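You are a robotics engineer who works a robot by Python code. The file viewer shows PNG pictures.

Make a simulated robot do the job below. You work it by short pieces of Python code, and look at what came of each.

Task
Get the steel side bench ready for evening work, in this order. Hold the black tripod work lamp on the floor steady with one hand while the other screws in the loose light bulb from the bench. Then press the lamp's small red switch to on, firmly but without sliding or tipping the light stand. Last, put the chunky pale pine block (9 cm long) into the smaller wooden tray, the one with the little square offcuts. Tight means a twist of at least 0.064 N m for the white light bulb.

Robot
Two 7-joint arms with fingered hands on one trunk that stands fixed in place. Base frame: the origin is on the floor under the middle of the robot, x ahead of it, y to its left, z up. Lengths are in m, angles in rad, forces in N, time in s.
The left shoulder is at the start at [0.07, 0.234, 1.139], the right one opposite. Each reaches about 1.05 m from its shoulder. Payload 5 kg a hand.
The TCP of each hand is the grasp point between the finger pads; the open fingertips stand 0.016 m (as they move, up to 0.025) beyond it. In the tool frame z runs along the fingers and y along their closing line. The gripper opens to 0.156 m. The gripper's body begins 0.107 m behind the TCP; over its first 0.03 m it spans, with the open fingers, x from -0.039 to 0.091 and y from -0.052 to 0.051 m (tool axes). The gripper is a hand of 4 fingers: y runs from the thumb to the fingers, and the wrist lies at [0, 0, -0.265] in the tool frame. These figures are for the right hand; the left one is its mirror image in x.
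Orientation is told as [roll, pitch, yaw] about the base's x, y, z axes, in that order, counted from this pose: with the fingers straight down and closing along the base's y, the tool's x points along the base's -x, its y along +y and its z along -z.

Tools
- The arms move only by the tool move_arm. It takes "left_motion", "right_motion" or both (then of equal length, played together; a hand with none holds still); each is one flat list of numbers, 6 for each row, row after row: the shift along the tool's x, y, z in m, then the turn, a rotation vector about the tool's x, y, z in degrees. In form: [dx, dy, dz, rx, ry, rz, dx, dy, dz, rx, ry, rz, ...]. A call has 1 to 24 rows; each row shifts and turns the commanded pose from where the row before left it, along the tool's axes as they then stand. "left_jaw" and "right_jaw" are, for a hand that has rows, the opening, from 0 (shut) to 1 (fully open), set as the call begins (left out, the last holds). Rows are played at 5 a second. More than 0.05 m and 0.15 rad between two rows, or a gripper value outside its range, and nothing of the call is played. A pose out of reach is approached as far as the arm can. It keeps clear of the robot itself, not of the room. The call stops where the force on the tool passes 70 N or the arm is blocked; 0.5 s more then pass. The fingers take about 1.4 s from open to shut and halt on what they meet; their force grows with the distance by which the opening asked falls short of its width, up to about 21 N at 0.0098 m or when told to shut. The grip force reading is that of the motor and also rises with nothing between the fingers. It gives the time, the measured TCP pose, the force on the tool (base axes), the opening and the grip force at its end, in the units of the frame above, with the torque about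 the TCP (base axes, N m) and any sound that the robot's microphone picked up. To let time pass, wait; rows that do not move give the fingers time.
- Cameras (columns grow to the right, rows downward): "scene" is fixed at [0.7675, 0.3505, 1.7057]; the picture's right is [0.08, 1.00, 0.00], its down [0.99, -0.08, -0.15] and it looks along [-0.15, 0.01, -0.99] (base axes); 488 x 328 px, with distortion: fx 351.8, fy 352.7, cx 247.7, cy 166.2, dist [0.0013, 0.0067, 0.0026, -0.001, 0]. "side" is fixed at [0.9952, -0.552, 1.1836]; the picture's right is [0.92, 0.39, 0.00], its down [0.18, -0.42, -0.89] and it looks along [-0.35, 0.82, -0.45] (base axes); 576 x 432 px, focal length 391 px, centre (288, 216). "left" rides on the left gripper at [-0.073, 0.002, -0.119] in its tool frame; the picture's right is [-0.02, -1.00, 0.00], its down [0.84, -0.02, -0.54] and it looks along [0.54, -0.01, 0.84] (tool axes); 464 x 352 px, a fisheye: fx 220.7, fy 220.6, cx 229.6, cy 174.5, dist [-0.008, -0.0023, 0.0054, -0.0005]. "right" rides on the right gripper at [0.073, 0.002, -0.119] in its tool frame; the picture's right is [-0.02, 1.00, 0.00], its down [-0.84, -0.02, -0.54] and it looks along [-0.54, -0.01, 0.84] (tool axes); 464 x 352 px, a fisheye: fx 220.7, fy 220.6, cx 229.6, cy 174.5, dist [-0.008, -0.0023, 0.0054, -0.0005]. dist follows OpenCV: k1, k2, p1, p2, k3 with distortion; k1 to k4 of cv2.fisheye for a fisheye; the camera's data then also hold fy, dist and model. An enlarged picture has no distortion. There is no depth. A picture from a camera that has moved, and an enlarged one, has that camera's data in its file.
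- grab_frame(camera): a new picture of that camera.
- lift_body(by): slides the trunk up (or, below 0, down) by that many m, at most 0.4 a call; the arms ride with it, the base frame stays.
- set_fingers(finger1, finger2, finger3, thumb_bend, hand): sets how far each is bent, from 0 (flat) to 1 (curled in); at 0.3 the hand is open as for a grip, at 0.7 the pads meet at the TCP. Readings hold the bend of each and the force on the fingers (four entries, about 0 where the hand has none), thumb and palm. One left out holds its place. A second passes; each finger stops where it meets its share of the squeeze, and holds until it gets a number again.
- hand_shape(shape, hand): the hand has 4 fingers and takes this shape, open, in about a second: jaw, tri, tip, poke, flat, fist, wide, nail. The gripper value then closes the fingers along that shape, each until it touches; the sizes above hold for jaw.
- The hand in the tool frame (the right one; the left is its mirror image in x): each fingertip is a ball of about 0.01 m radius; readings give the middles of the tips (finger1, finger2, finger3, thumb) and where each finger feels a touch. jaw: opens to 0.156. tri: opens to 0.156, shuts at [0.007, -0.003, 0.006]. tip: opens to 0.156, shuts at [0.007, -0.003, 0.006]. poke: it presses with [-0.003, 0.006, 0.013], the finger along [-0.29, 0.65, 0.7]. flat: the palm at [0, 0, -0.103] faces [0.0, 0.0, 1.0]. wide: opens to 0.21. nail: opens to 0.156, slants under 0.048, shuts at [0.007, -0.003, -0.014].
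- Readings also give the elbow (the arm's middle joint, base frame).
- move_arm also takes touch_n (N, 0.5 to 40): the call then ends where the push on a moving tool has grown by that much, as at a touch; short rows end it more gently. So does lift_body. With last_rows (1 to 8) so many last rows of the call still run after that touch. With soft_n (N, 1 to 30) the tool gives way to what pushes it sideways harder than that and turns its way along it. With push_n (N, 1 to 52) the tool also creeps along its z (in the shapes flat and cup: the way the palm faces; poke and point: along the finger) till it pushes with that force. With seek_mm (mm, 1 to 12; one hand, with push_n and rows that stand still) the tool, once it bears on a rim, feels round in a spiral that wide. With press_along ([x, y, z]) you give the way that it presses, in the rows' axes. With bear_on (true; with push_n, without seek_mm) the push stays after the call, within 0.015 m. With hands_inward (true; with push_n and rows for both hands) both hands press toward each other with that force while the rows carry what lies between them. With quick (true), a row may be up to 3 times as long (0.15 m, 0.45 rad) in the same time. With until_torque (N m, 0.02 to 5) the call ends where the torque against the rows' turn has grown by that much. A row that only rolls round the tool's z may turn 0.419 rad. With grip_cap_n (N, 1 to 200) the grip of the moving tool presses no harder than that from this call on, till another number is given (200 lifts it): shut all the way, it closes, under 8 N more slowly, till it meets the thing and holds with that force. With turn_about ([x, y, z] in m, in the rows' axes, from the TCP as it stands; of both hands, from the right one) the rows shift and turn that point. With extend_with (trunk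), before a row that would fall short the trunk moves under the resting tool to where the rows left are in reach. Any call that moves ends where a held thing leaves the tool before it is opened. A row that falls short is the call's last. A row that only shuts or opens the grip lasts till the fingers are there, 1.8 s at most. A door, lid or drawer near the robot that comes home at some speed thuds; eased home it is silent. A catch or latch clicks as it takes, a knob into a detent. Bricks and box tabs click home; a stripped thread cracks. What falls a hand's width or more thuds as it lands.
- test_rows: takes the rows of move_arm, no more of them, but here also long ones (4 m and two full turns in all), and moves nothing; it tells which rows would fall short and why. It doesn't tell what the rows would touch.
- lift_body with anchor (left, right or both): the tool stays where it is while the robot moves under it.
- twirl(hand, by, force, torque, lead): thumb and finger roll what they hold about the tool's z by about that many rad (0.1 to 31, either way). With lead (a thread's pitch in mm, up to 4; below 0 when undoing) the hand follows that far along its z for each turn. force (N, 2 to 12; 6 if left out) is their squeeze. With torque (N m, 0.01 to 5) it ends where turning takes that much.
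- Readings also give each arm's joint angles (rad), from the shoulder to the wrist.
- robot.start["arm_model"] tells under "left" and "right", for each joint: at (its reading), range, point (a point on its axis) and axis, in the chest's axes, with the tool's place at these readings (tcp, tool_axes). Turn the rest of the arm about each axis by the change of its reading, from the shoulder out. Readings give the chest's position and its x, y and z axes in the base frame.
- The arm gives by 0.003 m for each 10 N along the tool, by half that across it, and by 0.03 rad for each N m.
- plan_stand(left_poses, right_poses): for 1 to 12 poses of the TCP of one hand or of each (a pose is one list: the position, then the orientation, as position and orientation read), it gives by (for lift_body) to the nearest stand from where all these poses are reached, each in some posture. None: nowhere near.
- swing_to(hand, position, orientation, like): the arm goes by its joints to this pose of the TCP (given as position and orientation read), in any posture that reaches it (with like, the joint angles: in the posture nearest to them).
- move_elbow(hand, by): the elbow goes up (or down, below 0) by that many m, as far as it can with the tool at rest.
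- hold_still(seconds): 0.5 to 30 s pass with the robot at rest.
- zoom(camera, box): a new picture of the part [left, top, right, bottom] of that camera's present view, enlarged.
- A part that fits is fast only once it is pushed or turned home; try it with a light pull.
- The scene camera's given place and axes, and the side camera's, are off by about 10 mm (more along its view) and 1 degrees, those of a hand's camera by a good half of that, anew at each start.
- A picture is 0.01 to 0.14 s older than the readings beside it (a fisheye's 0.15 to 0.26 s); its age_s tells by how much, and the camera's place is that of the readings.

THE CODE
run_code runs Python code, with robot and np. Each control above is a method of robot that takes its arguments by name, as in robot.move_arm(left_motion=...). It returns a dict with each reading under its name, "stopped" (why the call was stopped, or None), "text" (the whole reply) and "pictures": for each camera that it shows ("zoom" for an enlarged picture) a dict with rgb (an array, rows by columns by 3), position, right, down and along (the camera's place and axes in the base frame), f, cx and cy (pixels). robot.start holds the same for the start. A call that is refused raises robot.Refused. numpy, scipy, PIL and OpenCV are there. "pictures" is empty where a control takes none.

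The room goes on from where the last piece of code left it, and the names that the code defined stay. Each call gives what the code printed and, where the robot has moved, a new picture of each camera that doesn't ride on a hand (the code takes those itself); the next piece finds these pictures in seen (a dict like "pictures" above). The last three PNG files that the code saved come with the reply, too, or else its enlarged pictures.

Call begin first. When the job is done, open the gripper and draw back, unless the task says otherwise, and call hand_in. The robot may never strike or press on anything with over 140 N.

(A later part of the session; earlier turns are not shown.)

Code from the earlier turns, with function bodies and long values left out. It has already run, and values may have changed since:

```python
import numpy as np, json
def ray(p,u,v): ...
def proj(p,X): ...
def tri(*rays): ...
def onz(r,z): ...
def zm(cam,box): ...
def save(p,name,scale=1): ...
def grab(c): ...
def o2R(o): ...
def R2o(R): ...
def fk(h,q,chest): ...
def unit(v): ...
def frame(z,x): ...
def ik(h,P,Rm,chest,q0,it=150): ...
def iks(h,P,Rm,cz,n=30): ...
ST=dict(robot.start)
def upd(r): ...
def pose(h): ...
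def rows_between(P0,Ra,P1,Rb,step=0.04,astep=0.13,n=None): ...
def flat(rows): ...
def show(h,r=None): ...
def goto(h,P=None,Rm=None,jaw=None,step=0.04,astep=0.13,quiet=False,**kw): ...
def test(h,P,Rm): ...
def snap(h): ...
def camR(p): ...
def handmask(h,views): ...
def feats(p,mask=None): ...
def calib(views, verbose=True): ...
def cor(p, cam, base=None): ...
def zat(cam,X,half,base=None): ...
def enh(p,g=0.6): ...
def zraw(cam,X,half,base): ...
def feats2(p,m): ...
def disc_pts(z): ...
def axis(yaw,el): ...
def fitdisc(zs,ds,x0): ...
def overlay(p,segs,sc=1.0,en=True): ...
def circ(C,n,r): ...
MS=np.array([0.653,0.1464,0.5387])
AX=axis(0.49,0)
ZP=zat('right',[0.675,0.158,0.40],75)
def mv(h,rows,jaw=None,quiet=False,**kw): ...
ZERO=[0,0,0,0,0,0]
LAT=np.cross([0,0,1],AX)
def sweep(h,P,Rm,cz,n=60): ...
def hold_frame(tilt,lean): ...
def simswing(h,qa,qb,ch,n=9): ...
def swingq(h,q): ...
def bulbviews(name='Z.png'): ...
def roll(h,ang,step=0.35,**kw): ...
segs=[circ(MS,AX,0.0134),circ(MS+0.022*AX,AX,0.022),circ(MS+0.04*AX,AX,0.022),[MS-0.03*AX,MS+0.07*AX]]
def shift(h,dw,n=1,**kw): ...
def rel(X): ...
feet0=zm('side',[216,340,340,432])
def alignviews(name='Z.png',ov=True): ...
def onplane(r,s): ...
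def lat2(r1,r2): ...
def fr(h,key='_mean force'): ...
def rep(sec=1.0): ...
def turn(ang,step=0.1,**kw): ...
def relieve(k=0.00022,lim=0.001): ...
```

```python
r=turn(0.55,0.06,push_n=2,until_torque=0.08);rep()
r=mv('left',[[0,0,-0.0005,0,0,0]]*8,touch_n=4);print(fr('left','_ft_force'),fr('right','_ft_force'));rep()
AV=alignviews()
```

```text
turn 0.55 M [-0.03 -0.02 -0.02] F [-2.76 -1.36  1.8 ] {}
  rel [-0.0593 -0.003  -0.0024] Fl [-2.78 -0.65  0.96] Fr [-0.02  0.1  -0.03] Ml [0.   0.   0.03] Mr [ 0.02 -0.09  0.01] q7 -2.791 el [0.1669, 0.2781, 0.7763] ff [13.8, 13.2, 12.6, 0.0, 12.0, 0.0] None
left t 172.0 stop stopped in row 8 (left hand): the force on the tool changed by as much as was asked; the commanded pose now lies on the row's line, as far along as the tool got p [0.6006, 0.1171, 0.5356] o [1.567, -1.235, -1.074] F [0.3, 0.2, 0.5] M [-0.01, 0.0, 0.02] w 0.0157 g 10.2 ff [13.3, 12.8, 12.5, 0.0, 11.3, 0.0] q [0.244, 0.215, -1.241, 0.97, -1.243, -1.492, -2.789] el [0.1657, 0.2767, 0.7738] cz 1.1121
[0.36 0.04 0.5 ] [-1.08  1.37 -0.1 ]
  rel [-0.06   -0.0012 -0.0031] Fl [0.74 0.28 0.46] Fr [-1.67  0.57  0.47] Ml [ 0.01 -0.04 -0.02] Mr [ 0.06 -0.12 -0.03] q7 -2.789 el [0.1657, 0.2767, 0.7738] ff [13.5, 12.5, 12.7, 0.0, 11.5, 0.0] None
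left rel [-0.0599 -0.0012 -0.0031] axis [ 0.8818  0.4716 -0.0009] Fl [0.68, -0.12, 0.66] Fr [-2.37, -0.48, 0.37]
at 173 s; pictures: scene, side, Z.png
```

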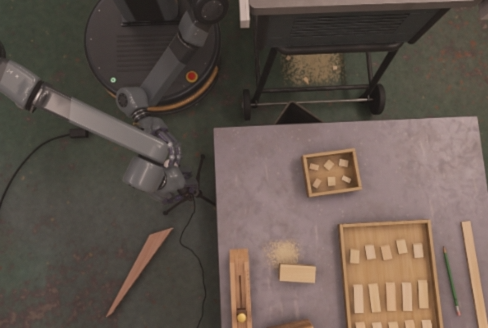

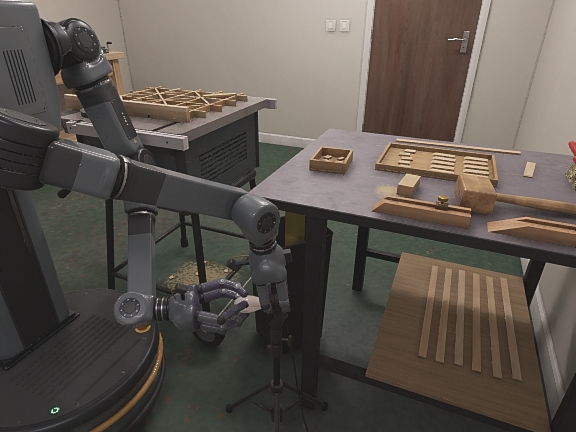

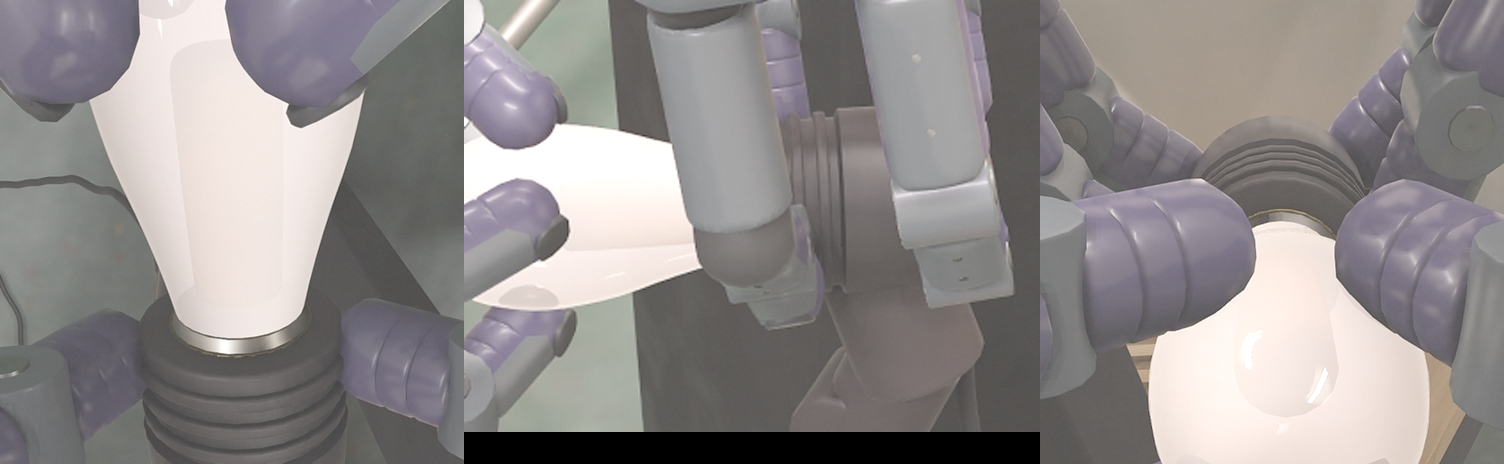

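```python
mv('left',[ZERO]*4,jaw=0.27);rep()
save(enh(zat('right',MS-0.03*AX,90)),'Z1.png')
r=roll('left',-5.3,step=0.25,touch_n=4);rep()
AV=alignviews()
```

```text
left t 175.2 stop None p [0.6005, 0.1171, 0.5356] o [1.568, -1.236, -1.077] F [-0.8, 0.1, -0.1] M [-0.03, 0.04, -0.01] w 0.0419 g 0.1 ff [0.1, 0.1, 0.1, 0.0, 0.0, 0.0] q [0.244, 0.215, -1.241, 0.97, -1.243, -1.492, -2.789] el [0.1657, 0.2767, 0.7738] cz 1.1121
  rel [-0.0602 -0.0012 -0.0031] Fl [ 0.1   0.22 -0.26] Fr [-1.65  0.2   0.38] Ml [ 0.03 -0.01  0.02] Mr [ 0.04 -0.1  -0.02] q7 -2.789 el [0.1657, 0.2767, 0.7738] ff [0.0, 0.0, 0.1, 0.1, 0.0, 0.0] None
left t 181.1 stop None p [0.6007, 0.117, 0.5357] o [1.571, -0.256, -1.079] F [-0.5, 0.7, -0.9] M [0.02, -0.03, 0.01] w 0.0419 g 0.0 ff [0.0, 0.0, 0.0, 0.1, 0.0, 0.1] q [0.14, 0.162, -1.025, 0.962, -1.449, -1.396, 2.498] el [0.1352, 0.2612, 0.7653] cz 1.1121
  rel [-0.06   -0.0016 -0.003 ] Fl [ 0.14  0.12 -0.23] Fr [-1.7   0.17  0.43] Ml [ 0.04 -0.    0.04] Mr [ 0.05 -0.08 -0.07] q7 2.492 el [0.1352, 0.2612, 0.7653] ff [0.1, 0.0, 0.1, 0.0, 0.0, 0.1] None
left rel [-0.06   -0.0016 -0.003 ] axis [0.8824 0.4705 0.0002] Fl [-0.12, 0.04, 0.18] Fr [-1.77, -0.75, 0.62]
at 183 s; pictures: scene, side, Z1.png, Z.png
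```

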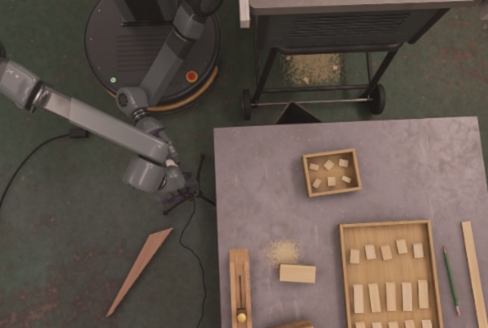

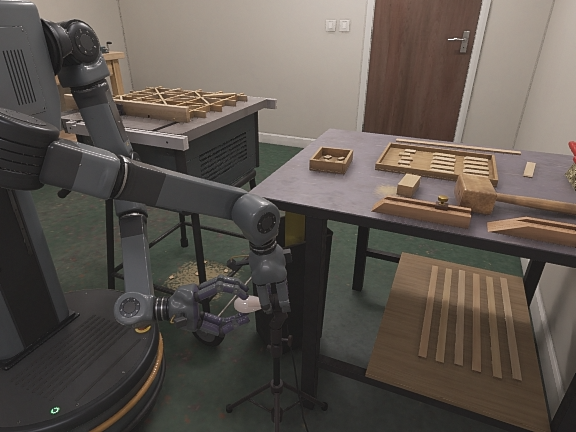

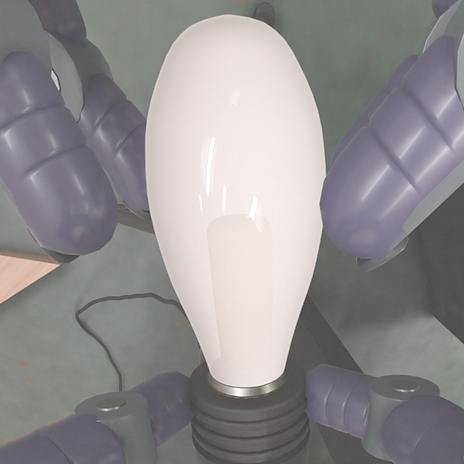

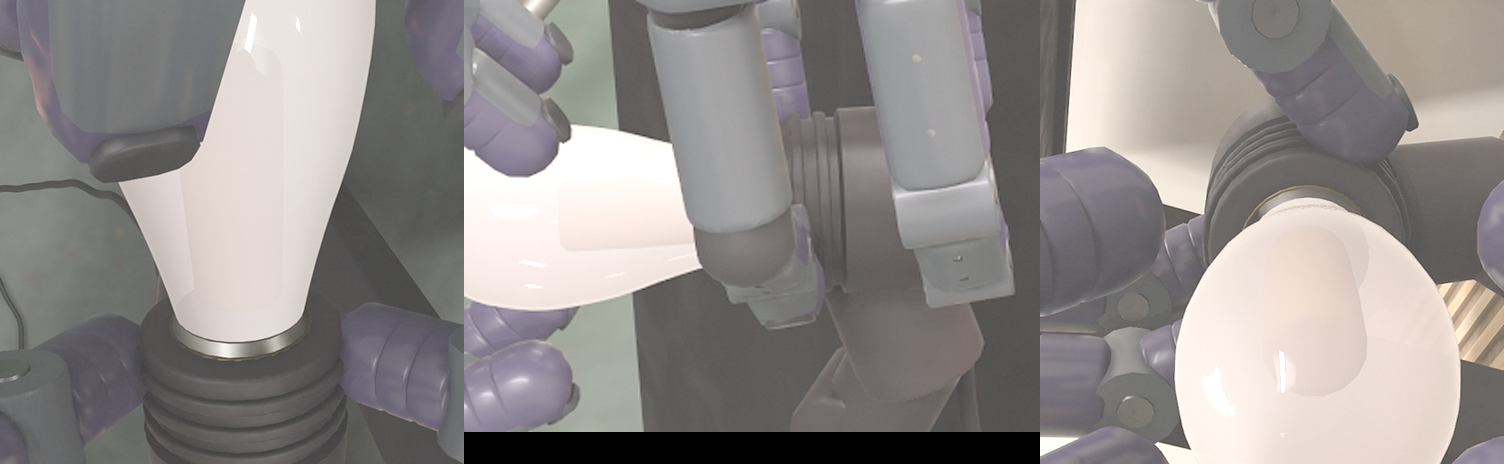

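```python
def torq(n=10):
    Ml=[];Mr=[]
    for i in range(n):
        upd(robot.hold_still(seconds=0.5));Ml.append(fr('left','_moment'));Mr.append(fr('right','_moment'))
    print('  mean Ml',np.mean(Ml,0).round(3),'+-',(np.std(Ml,0)[0]/np.sqrt(n)).round(3),'Mr',np.mean(Mr,0).round(3));return np.mean(Ml,0)
T0=torq()
shift('left',[0,0,-0.0004]+0.001*AX,1,quiet=True)
mv('left',[ZERO]*6,jaw=0.0,grip_cap_n=10);rep();relieve()
for i in range(4):
    r=turn(1.2,0.05,push_n=1.5,until_torque=0.08);rep()
    if r['stopped']:break
    relieve()
torq()
AV=alignviews()
```

```text
mean Ml [ 0.004  0.015 -0.001] +- 0.004 Mr [ 0.052 -0.117 -0.033]
left t 190.4 stop None p [0.6028, 0.1181, 0.5352] o [1.569, -0.252, -1.08] F [0.9, 1.7, -0.1] M [0.0, 0.04, -0.03] w 0.0171 g 10.4 ff [7.0, 8.1, 7.9, 0.1, 7.7, 0.1] q [0.141, 0.162, -1.023, 0.96, -1.447, -1.395, 2.494] el [0.1399, 0.2653, 0.7651] cz 1.1121
  rel [-0.0576 -0.0013 -0.0035] Fl [1.4  0.   0.12] Fr [-1.64  0.51  1.12] Ml [0.01 0.03 0.02] Mr [ 0.08 -0.09 -0.05] q7 2.494 el [0.1399, 0.2653, 0.7651] ff [7.1, 8.1, 8.0, 0.1, 7.7, 0.0] None
turn 1.2 M [-0.02  0.01  0.  ] F [-1.96  2.06 -0.5 ] {}
  rel [-0.0565 -0.0015 -0.0037] Fl [-1.88  1.41 -0.19] Fr [ 1.35 -1.02  1.21] Ml [-0.03  0.01 -0.01] Mr [ 0.03 -0.15  0.05] q7 1.297 el [0.1413, 0.2639, 0.7659] ff [9.0, 9.5, 10.2, 0.0, 10.3, 0.0] None
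turn 1.2 M [-0.01  0.03  0.06] F [-2.24  1.54  0.1 ] {}
  rel [-0.0552 -0.0011 -0.0045] Fl [-0.87  2.65 -0.26] Fr [ 1.54 -1.17  1.61] Ml [-0.    0.04  0.03] Mr [ 0.07 -0.15  0.06] q7 0.099 el [0.143, 0.2695, 0.7653] ff [11.0, 10.7, 10.4, 0.0, 13.2, 0.0] None
  rel [-0.0554 -0.001  -0.0045] Fl [-1.    1.59  0.23] Fr [ 0.89 -1.14  1.33] Ml [-0.01  0.03  0.03] Mr [ 0.02 -0.17  0.02] q7 0.101 el [0.1441, 0.2686, 0.7667] ff [11.4, 10.9, 10.0, 0.1, 12.1, 0.0] None
turn 1.2 M [-0.03  0.01  0.06] F [-1.48  1.69 -0.2 ] {}
  rel [-0.0548 -0.001  -0.0039] Fl [-2.21  2.76  0.36] Fr [ 0.67 -1.21  0.39] Ml [-0.03 -0.01  0.03] Mr [ 0.04 -0.17 -0.01] q7 -1.087 el [0.1482, 0.2665, 0.7685] ff [11.7, 11.3, 10.7, 0.0, 12.1, 0.1] None
  rel [-0.0547 -0.0011 -0.0039] Fl [-1.7   2.76 -0.07] Fr [ 0.48 -1.25  0.7 ] Ml [-0.03  0.04  0.01] Mr [ 0.05 -0.16 -0.06] q7 -1.089 el [0.1467, 0.268, 0.7709] ff [11.9, 11.3, 10.7, 0.1, 11.7, 0.1] None
left t 217.0 stop stopped in row 13 (left hand): the torque grew by the amount asked; the commanded pose is now the measured one p [0.6046, 0.1198, 0.5347] o [-1.573, -0.803, 2.065] F [-1.5, 0.8, 0.5] M [0.0, 0.08, -0.05] w 0.017 g 10.1 ff [12.0, 12.5, 11.4, 0.0, 11.1, 0.0] q [0.187, 0.185, -1.11, 0.958, -1.363, -1.433, -1.695] el [0.1504, 0.2689, 0.7689] cz 1.1121
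turn 1.2 M [ 0.04  0.07 -0.05] F [-0.95  1.41  0.5 ] {}
  rel [-0.0552 -0.0007 -0.004 ] Fl [-0.79  0.99  0.59] Fr [-1.49 -0.39  0.28] Ml [ 0.01  0.04 -0.01] Mr [ 0.04 -0.14  0.01] q7 -1.695 el [0.1504, 0.2689, 0.7689] ff [12.4, 12.2, 11.5, 0.0, 11.2, 0.0] None
  mean Ml [-0.011 -0.011  0.012] +- 0.006 Mr [ 0.044 -0.117 -0.022]
left rel [-0.0552 -0.0007 -0.004 ] axis [0.8805 0.4741 0.0022] Fl [-0.63, 0.4, 0.51] Fr [-1.11, -1.09, 0.49]
at 224 s; pictures: scene, side, Z.png
```

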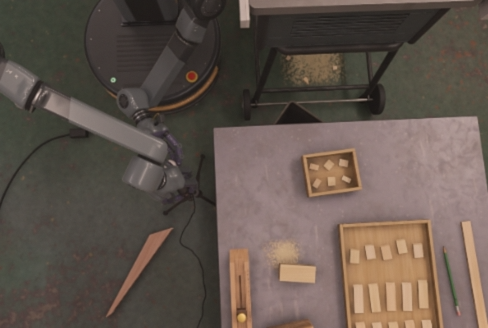

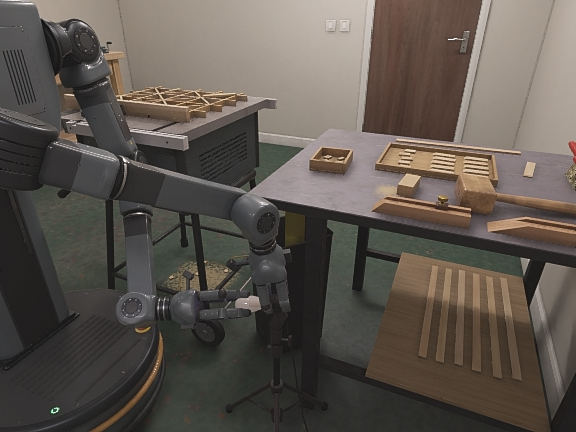

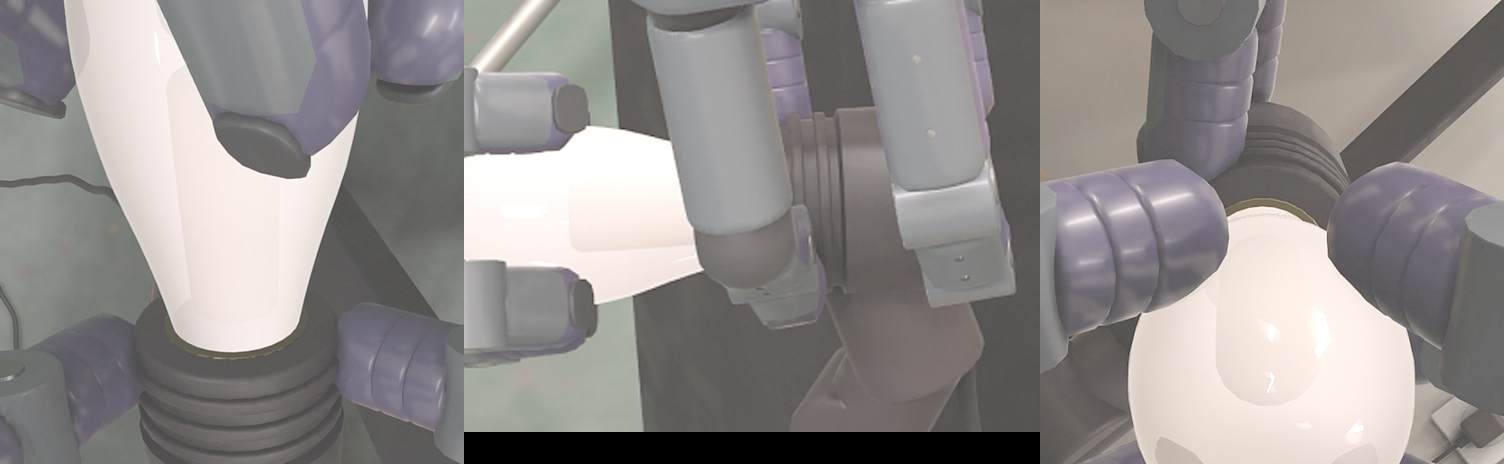

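```python
log=[]
for i in range(12):
    mv('left',[[0,0,0.00002,0,0,np.degrees(0.02)]]*2,quiet=True)
    m0=fr('left','_moment')[0]
    T=torq(6);log.append((ST['left_joint angles'][6],T[0]));print(i,'q7',ST['left_joint angles'][6],'first',m0,'Fl',fr('left'))
    if T[0]<-0.075:break
```

```text
mean Ml [-0.075  0.    -0.007] +- 0.01 Mr [ 0.032 -0.133 -0.018]
0 q7 -1.733 first -0.08 Fl [-0.68 -0.18  0.23]
  mean Ml [-0.107 -0.002 -0.007] +- 0.015 Mr [ 0.027 -0.13   0.057]
1 q7 -1.766 first -0.08 Fl [-0.19  0.44  1.1 ]
at 232 s; pictures: scene, side
```

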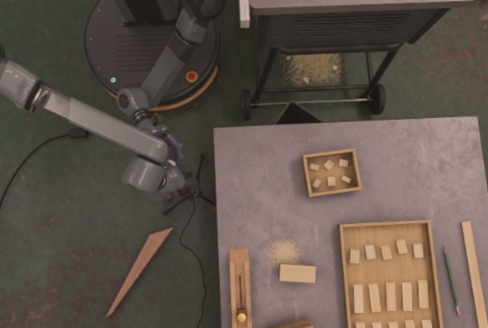

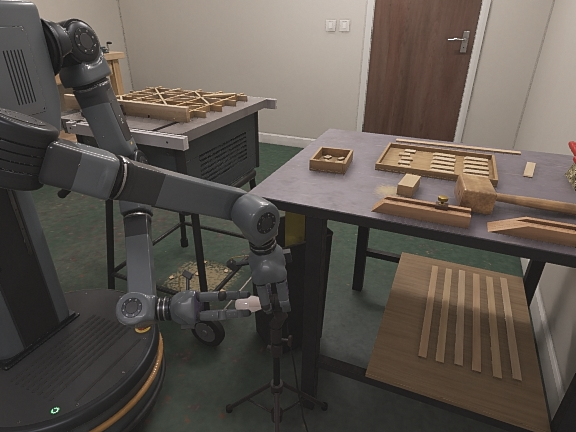

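```python
T=torq(16)
mv('left',[[0,0,0,0,0,np.degrees(0.0125)]]*2,quiet=True);print(ST['left_joint angles'][6])
T=torq(16);rep()
AV=alignviews()
```

```text
mean Ml [-0.098  0.001 -0.011] +- 0.006 Mr [ 0.021 -0.144  0.079]
-1.792
  mean Ml [-0.103  0.002 -0.016] +- 0.005 Mr [ 0.052 -0.132  0.014]
  rel [-0.0554 -0.0005 -0.0041] Fl [-0.28  0.47  0.26] Fr [-0.72 -0.42  0.55] Ml [-0.15 -0.   -0.02] Mr [ 0.06 -0.08  0.01] q7 -1.792 el [0.1494, 0.2685, 0.77] ff [11.4, 14.3, 9.9, 0.0, 12.6, 0.0] None
left rel [-0.0554 -0.0005 -0.0041] axis [0.8808 0.4735 0.0007] Fl [-0.4, 0.24, -0.04] Fr [-0.39, -0.8, 0.65]
at 250 s; pictures: scene, side, Z.png
```

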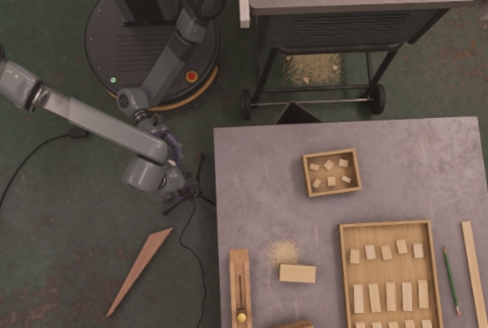

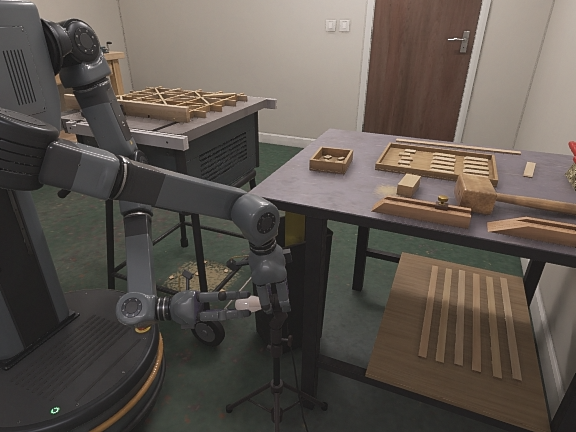

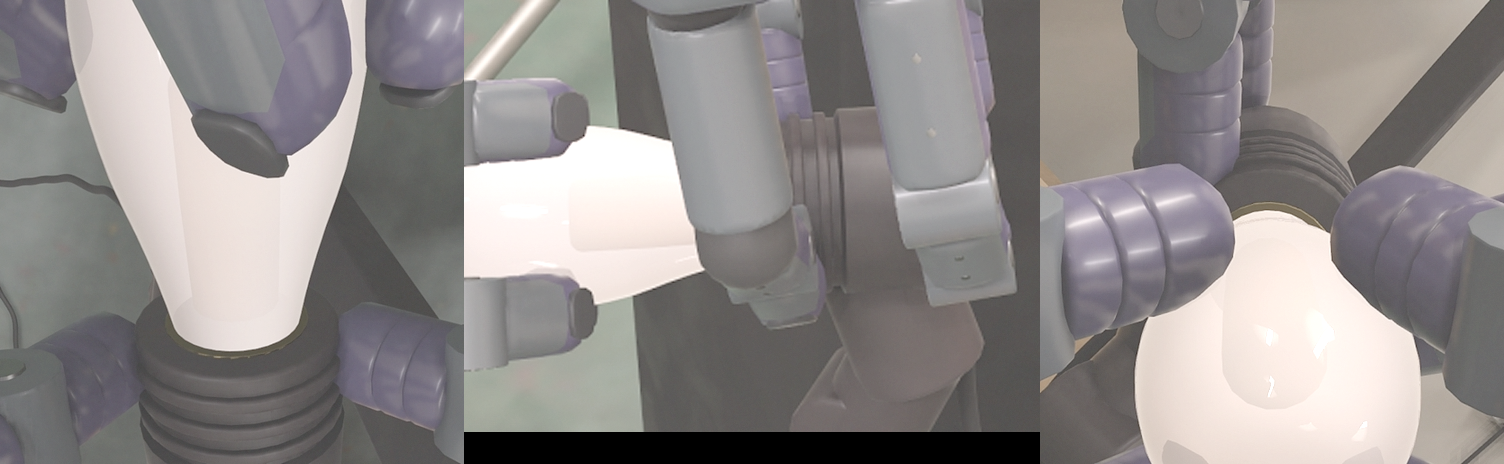

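```python
mv('left',[ZERO]*4,jaw=0.3);rep()
mv('left',[[0,0,-0.0125,0,0,0]]*6,touch_n=4)
goto('left',None,frame(AX,[0,0,1]),astep=0.14)
p=snap('left')
ZLp=zat('left',MS+0.02*AX+[0,0,-0.07],80,p)
Zs=zat('side',MS+0.02*AX+[0,0,-0.09],55)
PC=MS+0.021*AX;
marks=[[np.r_[PC[:2],z] for z in(0.3,0.52)]]+[[np.r_[PC[:2],z]] for z in(0.36,0.38,0.40,0.42,0.44,0.46,0.48,0.5)]
save(np.hstack([overlay(ZLp,marks)[:432],overlay(Zs,marks)]),'Z.png',1.3)
save(overlay(ZP,marks),'Z1.png',1.3)
```

```text
left t 252.3 stop None p [0.6044, 0.1198, 0.5345] o [-1.572, -0.904, 2.065] F [1.0, -0.6, 0.8] M [-0.03, 0.03, -0.02] w 0.0478 g 0.0 ff [0.0, 0.1, 0.0, 0.0, 0.1, 0.0] q [0.188, 0.187, -1.114, 0.956, -1.361, -1.435, -1.796] el [0.1494, 0.2685, 0.77] cz 1.1121
  rel [-0.0554 -0.0005 -0.0042] Fl [-0.01 -0.05  0.22] Fr [-0.74 -0.79  0.87] Ml [ 0.01 -0.    0.02] Mr [ 0.06 -0.14 -0.01] q7 -1.796 el [0.1494, 0.2685, 0.77] ff [0.0, 0.1, 0.0, 0.1, 0.1, 0.0] None
left t 256.8 stop None p [0.539, 0.0831, 0.5363] o [-1.573, -0.905, 2.064] F [0.3, -0.5, -0.5] M [0.0, -0.02, -0.01] w 0.048 g 0.0 ff [0.0, 0.0, 0.0, 0.0, 0.0, 0.0] q [0.098, 0.168, -1.152, 1.026, -1.401, -1.534, -1.826] el [0.1189, 0.2637, 0.7636] cz 1.1121
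left t 260.9 stop None p [0.54, 0.083, 0.5348] o [2.015, 1.567, -0.633] F [0.2, 0.0, -0.4] M [-0.02, -0.02, -0.02] w 0.048 g 0.0 ff [0.1, 0.0, 0.0, 0.0, 0.0, 0.0] q [0.063, 0.148, -1.08, 1.019, -1.47, -1.501, 0.653] el [0.104, 0.2578, 0.7578] cz 1.1121
at 261 s; pictures: scene, side, Z.png, Z1.png
```

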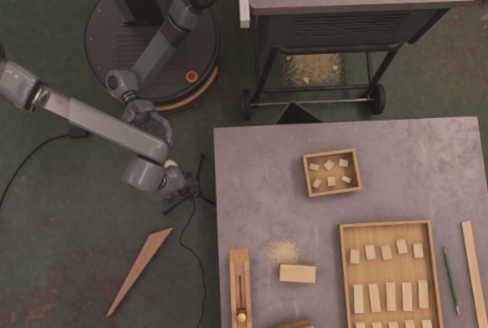

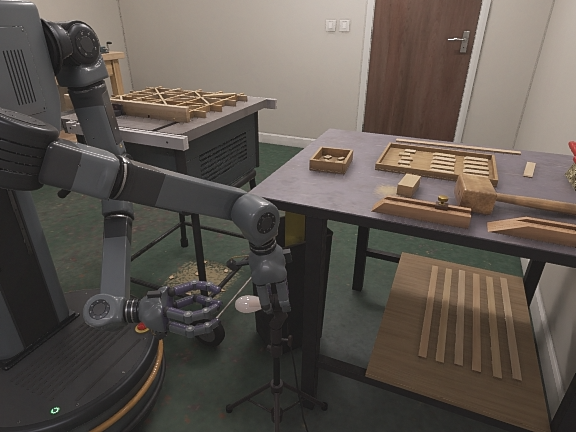

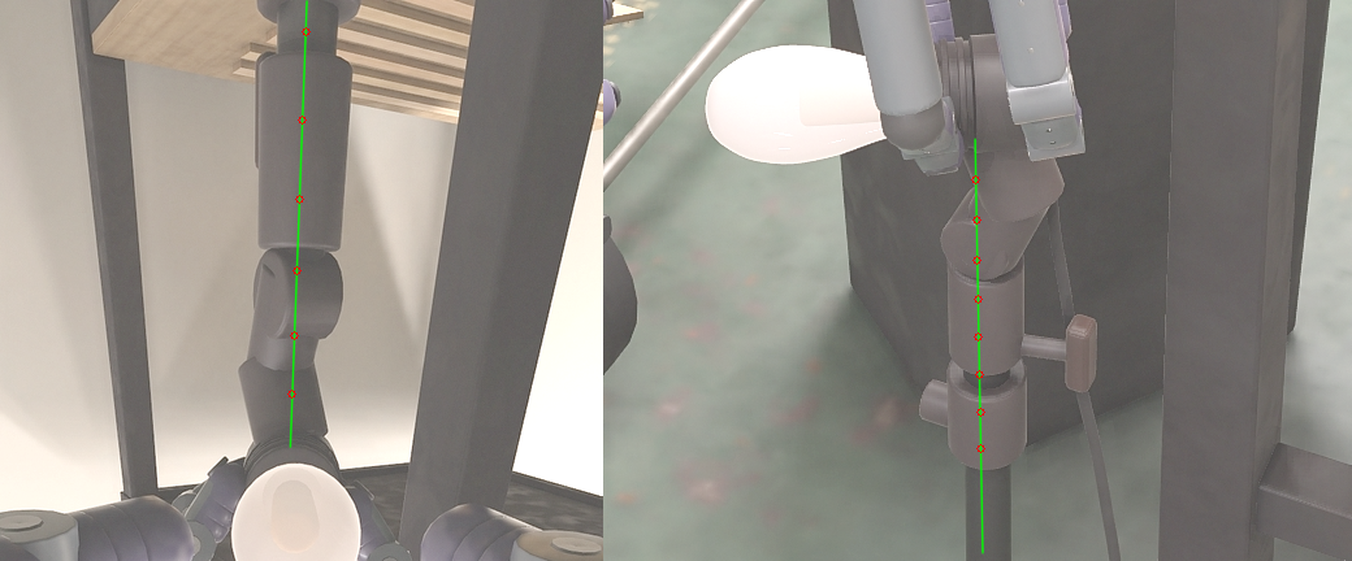

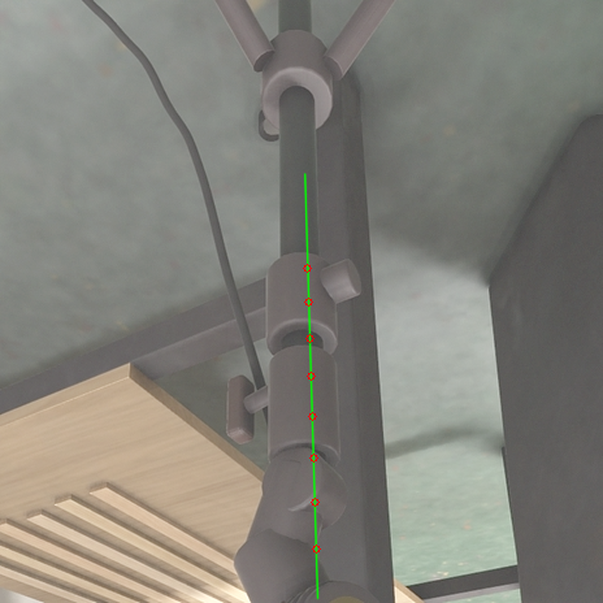

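```python
mv('right',[ZERO]*5,jaw=0.5);upd(robot.hold_still(seconds=0.5));show('right')
mv('right',[[0,0,-0.025,0,0,0]]*6,touch_n=5)
r=upd(robot.hand_shape(shape='poke',hand='right'));print(ST['right_fingertips'],ST['right_bend'])
r=upd(robot.lift_body(by=-0.05,touch_n=8));show('left');show('right')
feet2=zm('side',[216,340,340,432])
Zs=zat('side',MS+0.02*AX+[0,0,0.03],55)
save(np.hstack([enh(feet0)[:427],enh(feet2)[:427],overlay(Zs,segs)[:427]]),'Z.png')
```

```text
right t 263.6 stop None p [0.6783, 0.156, 0.5463] o [0.156, -0.162, 0.463] F [-0.9, 0.1, -0.2] M [0.02, 0.0, 0.01] w 0.0776 g 0.1 ff [0.0, 0.1, 0.1, 0.0, 0.0, 0.0] q [1.295, -0.04, -1.984, 1.005, 1.574, -0.866, -0.958] el [0.4017, -0.1893, 1.0035] cz 1.1121
right t 264.2 stop None p [0.6783, 0.156, 0.5463] o [0.156, -0.162, 0.463] F [0.0, -0.4, -0.8] M [-0.02, -0.01, 0.0] w 0.0776 g 0.1 ff [0.1, 0.1, 0.0, 0.0, 0.0, 0.0] q [1.295, -0.04, -1.984, 1.005, 1.574, -0.866, -0.958] el [0.4017, -0.1893, 1.0035] cz 1.1121
right t 270.7 stop None p [0.6666, 0.1237, 0.6939] o [0.156, -0.162, 0.463] F [-1.1, 0.9, 0.0] M [0.01, 0.02, 0.01] w 0.0775 g 0.0 ff [0.0, 0.0, 0.1, 0.1, 0.1, 0.0] q [1.555, 0.204, -1.913, 1.44, 1.6, -1.002, -0.813] el [0.4192, -0.2767, 1.0901] cz 1.1084
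[[0.0225, 0.0127, -0.0348], [-0.0216, 0.011, -0.037], [-0.0225, -0.0111, -0.0357], [0.0013, 0.0013, 0.0071]] [0.8, 0.8, 0.8, 0.3]
left t 276.1 stop None p [0.5385, 0.0847, 0.4859] o [2.646, 1.57, -0.002] F [0.0, 0.4, 0.4] M [-0.03, 0.01, 0.02] w 0.048 g 0.0 ff [0.0, 0.0, 0.1, 0.0, 0.0, 0.0] q [0.068, 0.152, -1.093, 1.023, -1.457, -1.506, 0.649] el [0.109, 0.2585, 0.7107] cz 1.0609
right t 276.1 stop None p [0.6664, 0.1248, 0.6433] o [0.156, -0.163, 0.463] F [-0.5, 0.0, 0.2] M [0.03, -0.01, 0.01] w 0.0 g 0.0 ff [0.0, 0.0, 0.0, 0.0, 0.0, 0.1] q [1.56, 0.199, -1.922, 1.436, 1.607, -0.995, -0.815] el [0.4213, -0.2717, 1.0451] cz 1.0609
at 276 s; pictures: scene, side, Z.png
```

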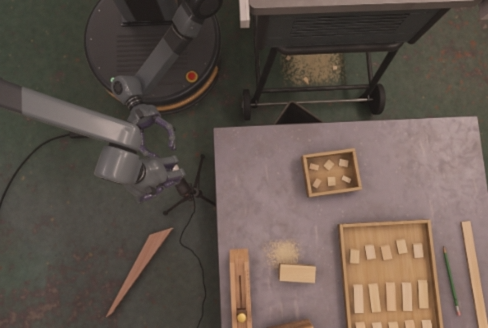

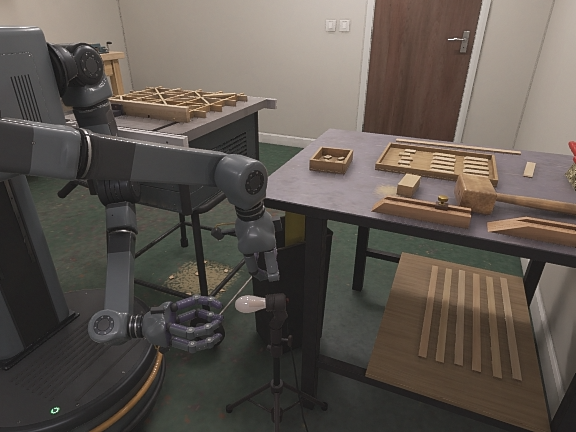

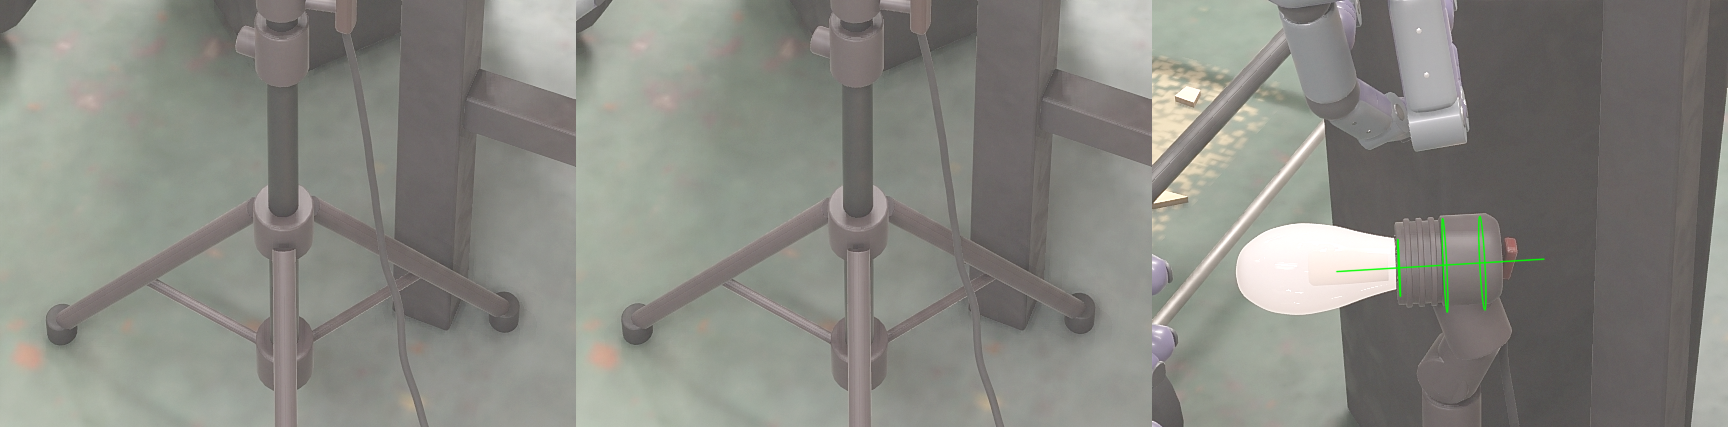

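```python
PC=MS+0.0245*AX
pit=0.06
RP=frame(np.cos(pit)*AX+[0,0,-np.sin(pit)],[0,0,1])
PG=np.r_[PC[:2],0.401]-0.006*RP[:,2]
test('left',PG-0.14*RP[:,2],RP)
goto('left',PG-0.14*RP[:,2],RP,jaw=0.42,step=0.025,touch_n=5)
test('left',PG,RP)
goto('left',PG-0.04*RP[:,2],RP,step=0.025,touch_n=4)
p=snap('left');P,Rm=pose('left');print(rel(P))
tips=[[P+Rm@t] for t in ST['left_fingertips']]
mid=[[P+Rm@[x,0,0.046] for x in(-0.04,0.04)]]
ZLp=zat('left',np.r_[PC[:2],0.40],80,p);Zs=zat('side',np.r_[PC[:2],0.43],55)
save(np.hstack([overlay(ZLp,tips+mid)[:432],overlay(Zs,tips+mid)]),'Z.png',1.3)
```

```text
every row is in reach
left fingertips at the last pose, as now bent (base frame): [[0.566, 0.061, 0.386], [0.568, 0.063, 0.43], [0.537, 0.122, 0.431], [0.535, 0.12, 0.387]]
left t 279.7 stop None p [0.5449, 0.0897, 0.409] o [-0.113, 1.512, -2.763] F [0.1, -0.2, -0.9] M [-0.01, -0.03, -0.02] w 0.0654 g 0.2 ff [0.0, 0.0, 0.0, 0.0, 0.0, 0.0] q [0.127, 0.033, -1.096, 0.698, -1.436, -1.438, 0.827] el [0.1306, 0.2181, 0.7125] cz 1.0609
every row is in reach
left fingertips at the last pose, as now bent (base frame): [[0.695, 0.118, 0.379], [0.697, 0.12, 0.423], [0.658, 0.194, 0.422], [0.655, 0.193, 0.378]]
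left t 284.3 stop None p [0.6362, 0.1357, 0.4022] o [0.004, 1.507, -2.645] F [0.0, 0.4, -0.3] M [0.05, 0.01, -0.04] w 0.0654 g 0.1 ff [0.1, 0.1, 0.1, 0.0, 0.0, 0.0] q [0.295, -0.009, -1.068, 0.469, -1.408, -1.295, 0.93] el [0.1866, 0.2027, 0.7288] cz 1.0609
[-0.0194 -0.0015 -0.1365]
at 285 s; pictures: scene, side, Z.png
```

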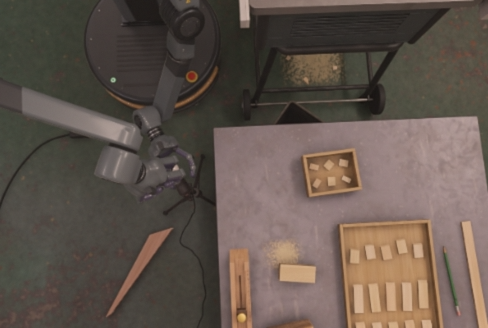

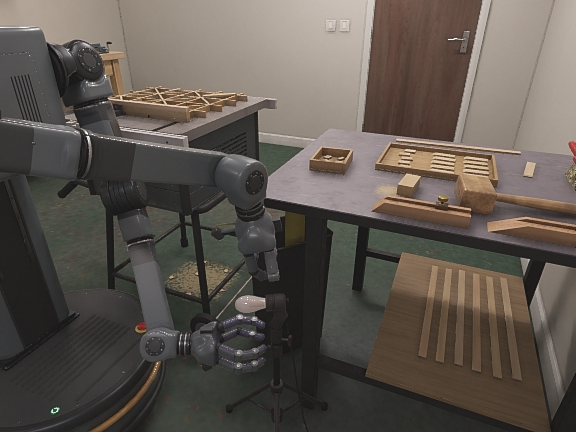

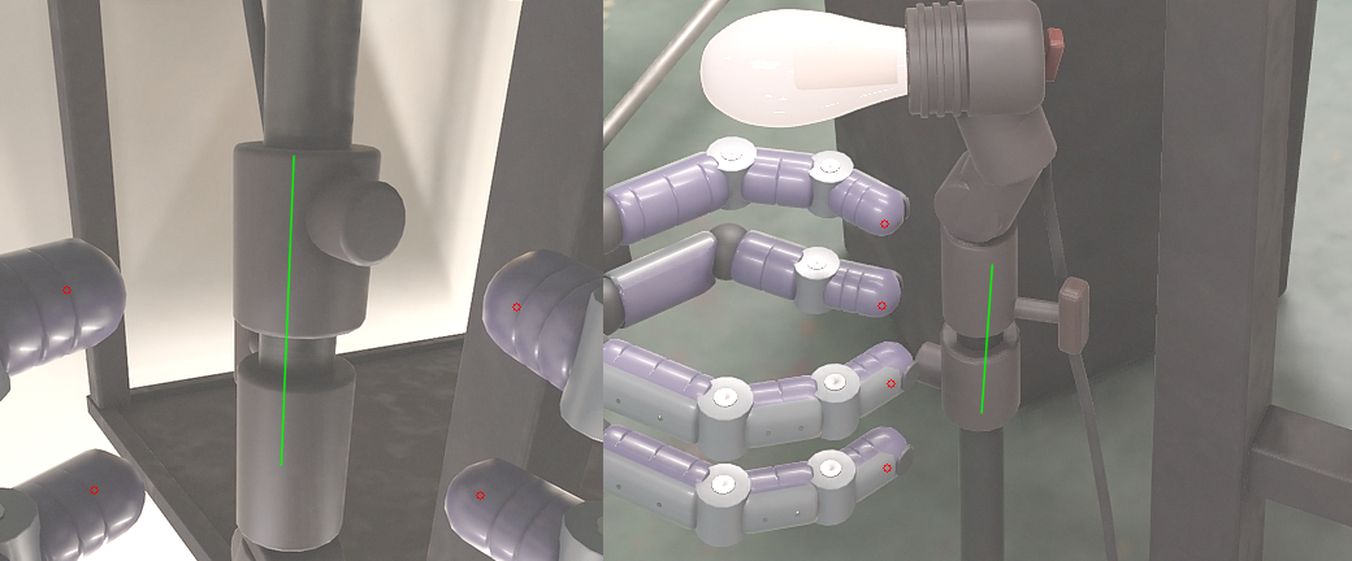

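```python
shift('left',0.0024*LAT,1,quiet=True)
mv('left',[[0,0,0.00775,0,0,0]]*5+[ZERO],touch_n=3)
p=snap('left');P,Rm=pose('left');print(rel(P))
tips=[[P+Rm@t] for t in ST['left_fingertips']]
mid=[[P+Rm@[x,0,0.006] for x in(-0.04,0.04)]]
ZLp=zat('left',np.r_[PC[:2],0.40],80,p);Zs=zat('side',np.r_[PC[:2],0.43],55)
save(np.hstack([overlay(ZLp,tips+mid)[:432],overlay(Zs,tips+mid)]),'Z.png',1.3)
```

```text
left t 287.4 stop None p [0.6694, 0.1558, 0.4001] o [-0.001, 1.504, -2.653] F [0.0, -0.5, 0.0] M [0.01, -0.01, 0.01] w 0.0654 g 0.0 ff [0.0, 0.0, 0.1, 0.0, 0.0, 0.1] q [0.374, -0.044, -1.07, 0.325, -1.405, -1.237, 1.0] el [0.2128, 0.1919, 0.7412] cz 1.0609
[ 0.0189  0.0004 -0.1385]
at 288 s; pictures: scene, side, Z.png
```

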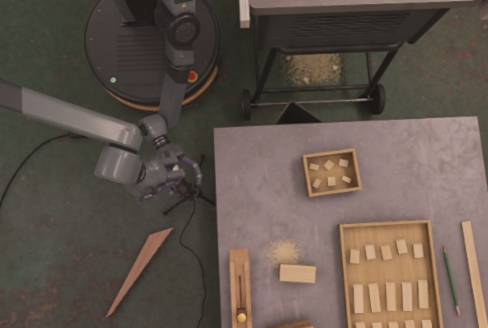

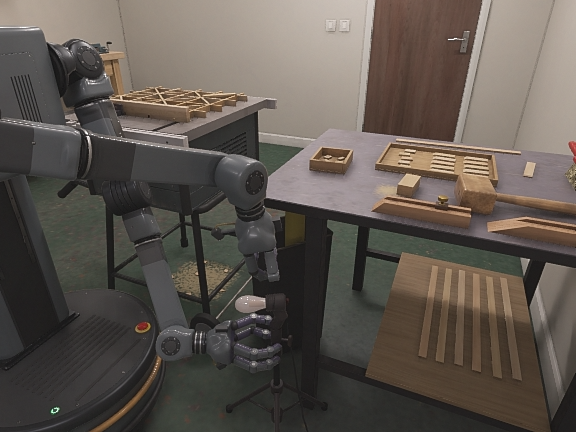

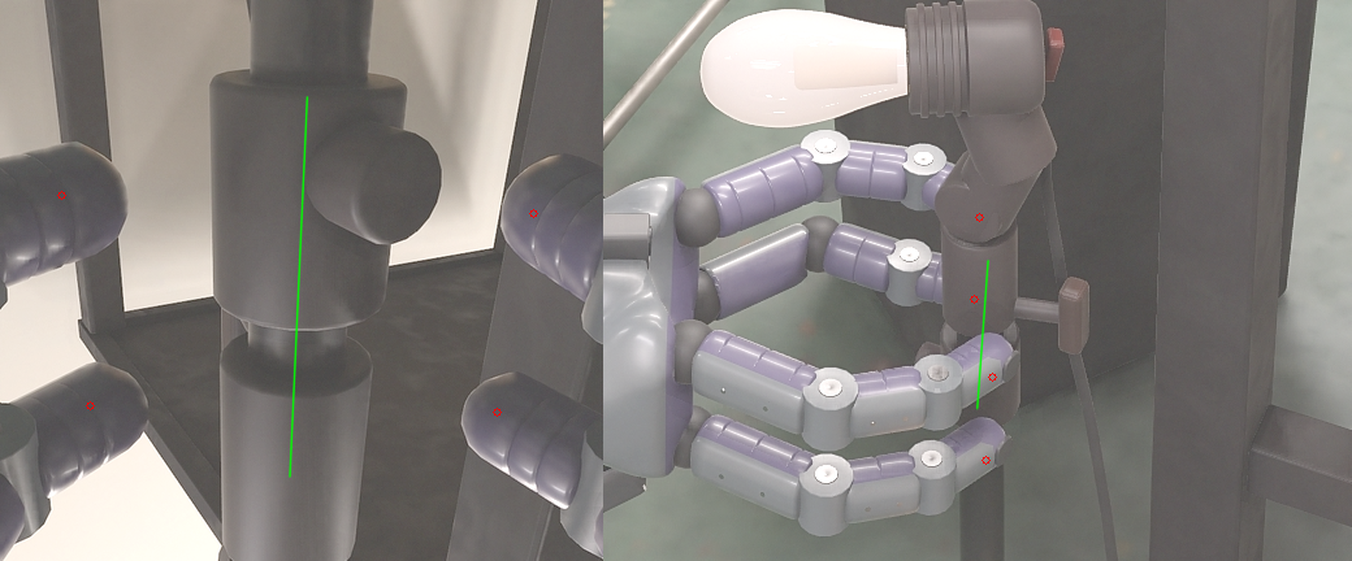

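```python
shift('left',-0.0014*LAT-0.001*AX,1,quiet=True)
mv('left',[ZERO]*8,jaw=0.0,grip_cap_n=5);print(ST.get('left_touch'),fr('left'))
F=fr('left')
if np.hypot(F[0],F[1])<2.5:
    mv('left',[ZERO]*8,jaw=0.0,grip_cap_n=16);print(ST.get('left_touch'),fr('left'))
p=snap('left')
ZLp=zat('left',np.r_[PC[:2],0.40],80,p);Zs=zat('side',np.r_[PC[:2],0.43],55)
feet3=zm('side',[216,340,340,432])
save(np.hstack([enh(ZLp)[:427],enh(Zs)[:427],enh(feet3)[:427]]),'Z.png',1.0)
```

```text
left t 291.6 stop None p [0.6697, 0.1536, 0.3997] o [-0.014, 1.507, -2.664] F [-0.2, 0.2, 0.9] M [0.02, 0.04, -0.01] w 0.0278 g 5.0 ff [3.4, 4.5, 3.5, 0.0, 4.2, 0.1] q [0.375, -0.051, -1.07, 0.314, -1.405, -1.237, 1.002] el [0.214, 0.1862, 0.7407] cz 1.0609
[[-0.0224, 0.0168, 0.0067], [0.0219, 0.0153, 0.0053], [0.0216, -0.0145, 0.0066], [-0.0217, -0.0142, 0.0065]] [ 0.01 -0.15  0.  ]
left t 293.3 stop None p [0.6699, 0.1538, 0.3996] o [-0.022, 1.506, -2.672] F [0.6, 0.1, 0.2] M [0.02, 0.01, -0.02] w 0.0279 g 16.0 ff [12.5, 14.2, 12.7, 0.0, 13.7, 0.1] q [0.375, -0.051, -1.07, 0.314, -1.405, -1.237, 1.002] el [0.214, 0.1862, 0.7407] cz 1.0609
[[-0.0222, 0.0167, 0.0064], [0.0221, 0.0149, 0.005], [0.0217, -0.0144, 0.0064], [-0.0217, -0.0144, 0.0068]] [ 0.87 -0.1  -0.05]
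at 294 s; pictures: scene, side, Z.png
```

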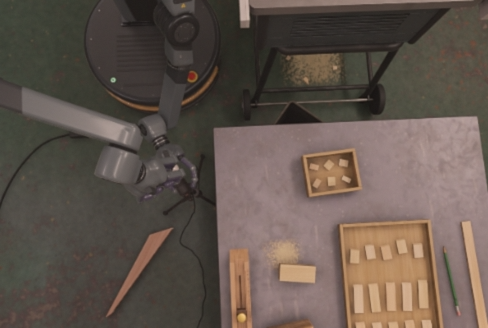

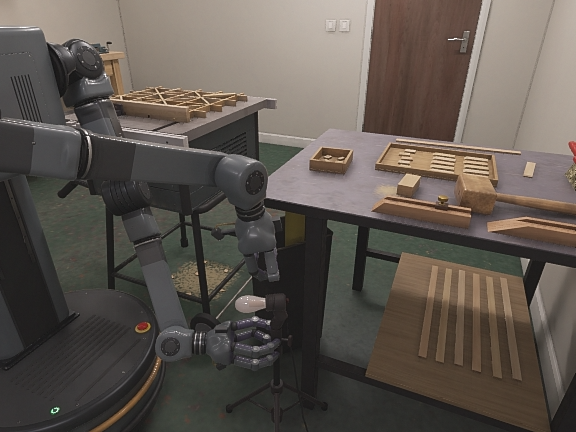

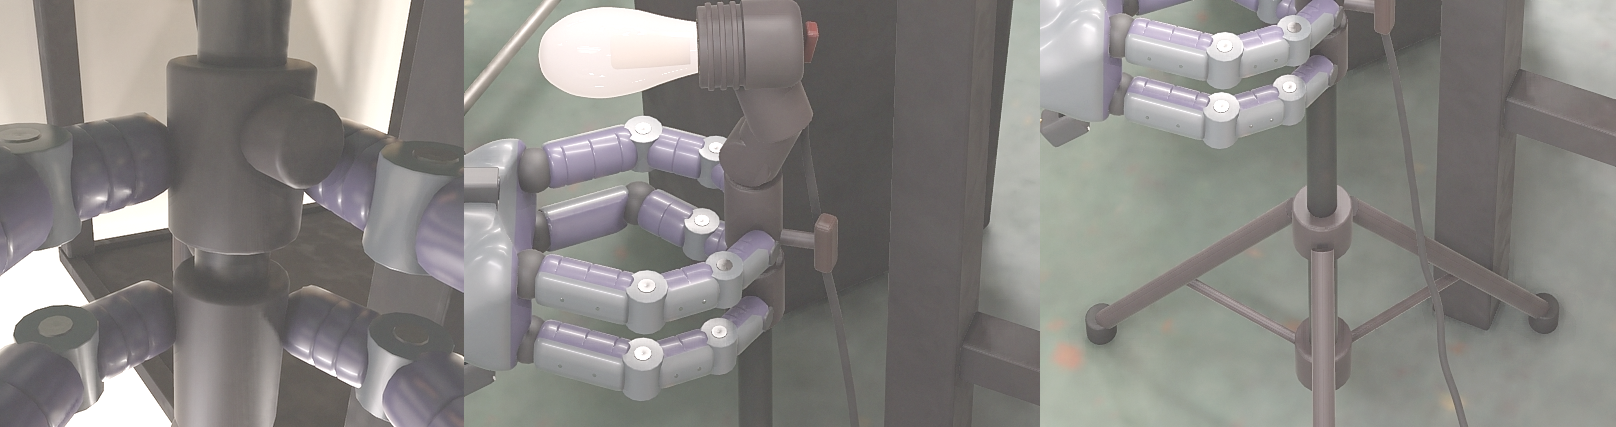

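```python
def press_frame(tilt,lean):
    zr=-np.cos(tilt)*np.array([0,0,1.])+np.sin(tilt)*LAT
    zr=np.cos(lean)*zr+np.sin(lean)*AX
    return frame(zr,-LAT)
RS=press_frame(0.1,0.22)
tipT=np.array([0.0013,0.0013,0.0071])
def tcp_for(s,l,z,Rm=None):
    Rm=RS if Rm is None else Rm
    return MS+s*AX+l*LAT+np.array([0,0,z])-Rm@tipT
for s in iks('right',tcp_for(0.078,0,0.008),RS,1.061,8)[:3]:print(s[0].round(2),s[1].round(2),round(s[2],2))
Pa=tcp_for(0.078,-0.005,0.075)
test('right',Pa,RS)
goto('right',tcp_for(0.04,-0.03,0.105),RS,astep=0.12)
goto('right',Pa,RS,step=0.02)
test('right',tcp_for(0.078,0,0.008),RS)
p=snap('right');P,Rm=pose('right');print(rel(P+Rm@tipT))
tips=[[P+Rm@t] for t in ST['right_fingertips']]
SW=MS+0.056*AX+[0,0,0.008]
Za=zat('right',SW+[0,0,0.03],70,p);Zb=zat('side',SW+[0,0,0.05],55)
save(np.hstack([overlay(Za,tips+[[SW]])[:432],overlay(Zb,tips+[[SW]])]),'Z.png',1.3)
```

```text
[ 1.03 -0.18 -1.    0.52 -2.31  1.17  0.09] [ 0.37 -0.14  0.9 ] 0.22
[ 0.94 -0.23 -0.7   0.56 -2.62  1.23  0.04] [ 0.36 -0.13  0.88] 0.17
every row is in reach
right fingertips at the last pose, as now bent (base frame): [[0.718, 0.146, 0.656], [0.696, 0.184, 0.66], [0.718, 0.196, 0.666], [0.725, 0.18, 0.616]]
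right t 297.0 stop None p [0.7002, 0.1381, 0.6501] o [-0.225, -0.096, 2.087] F [0.0, -0.4, -0.3] M [-0.02, 0.03, 0.0] w 0.0 g 0.0 ff [0.1, 0.0, 0.0, 0.0, 0.0, 0.1] q [1.555, 0.129, -1.923, 1.333, 1.564, -0.988, -2.417] el [0.4239, -0.2474, 1.0445] cz 1.061
right t 298.2 stop None p [0.725, 0.179, 0.6245] o [-0.223, -0.096, 2.078] F [-0.7, 0.7, 0.0] M [-0.01, 0.0, -0.01] w 0.0 g 0.1 ff [0.1, 0.0, 0.0, 0.0, 0.0, 0.1] q [1.461, -0.051, -1.897, 1.051, 1.578, -1.0, -2.505] el [0.4172, -0.187, 1.0117] cz 1.061
every row is in reach
right fingertips at the last pose, as now bent (base frame): [[0.715, 0.151, 0.586], [0.694, 0.189, 0.59], [0.716, 0.201, 0.596], [0.722, 0.185, 0.546]]
[ 0.0791 -0.0053  0.0784]
at 299 s; pictures: scene, side, Z.png
```

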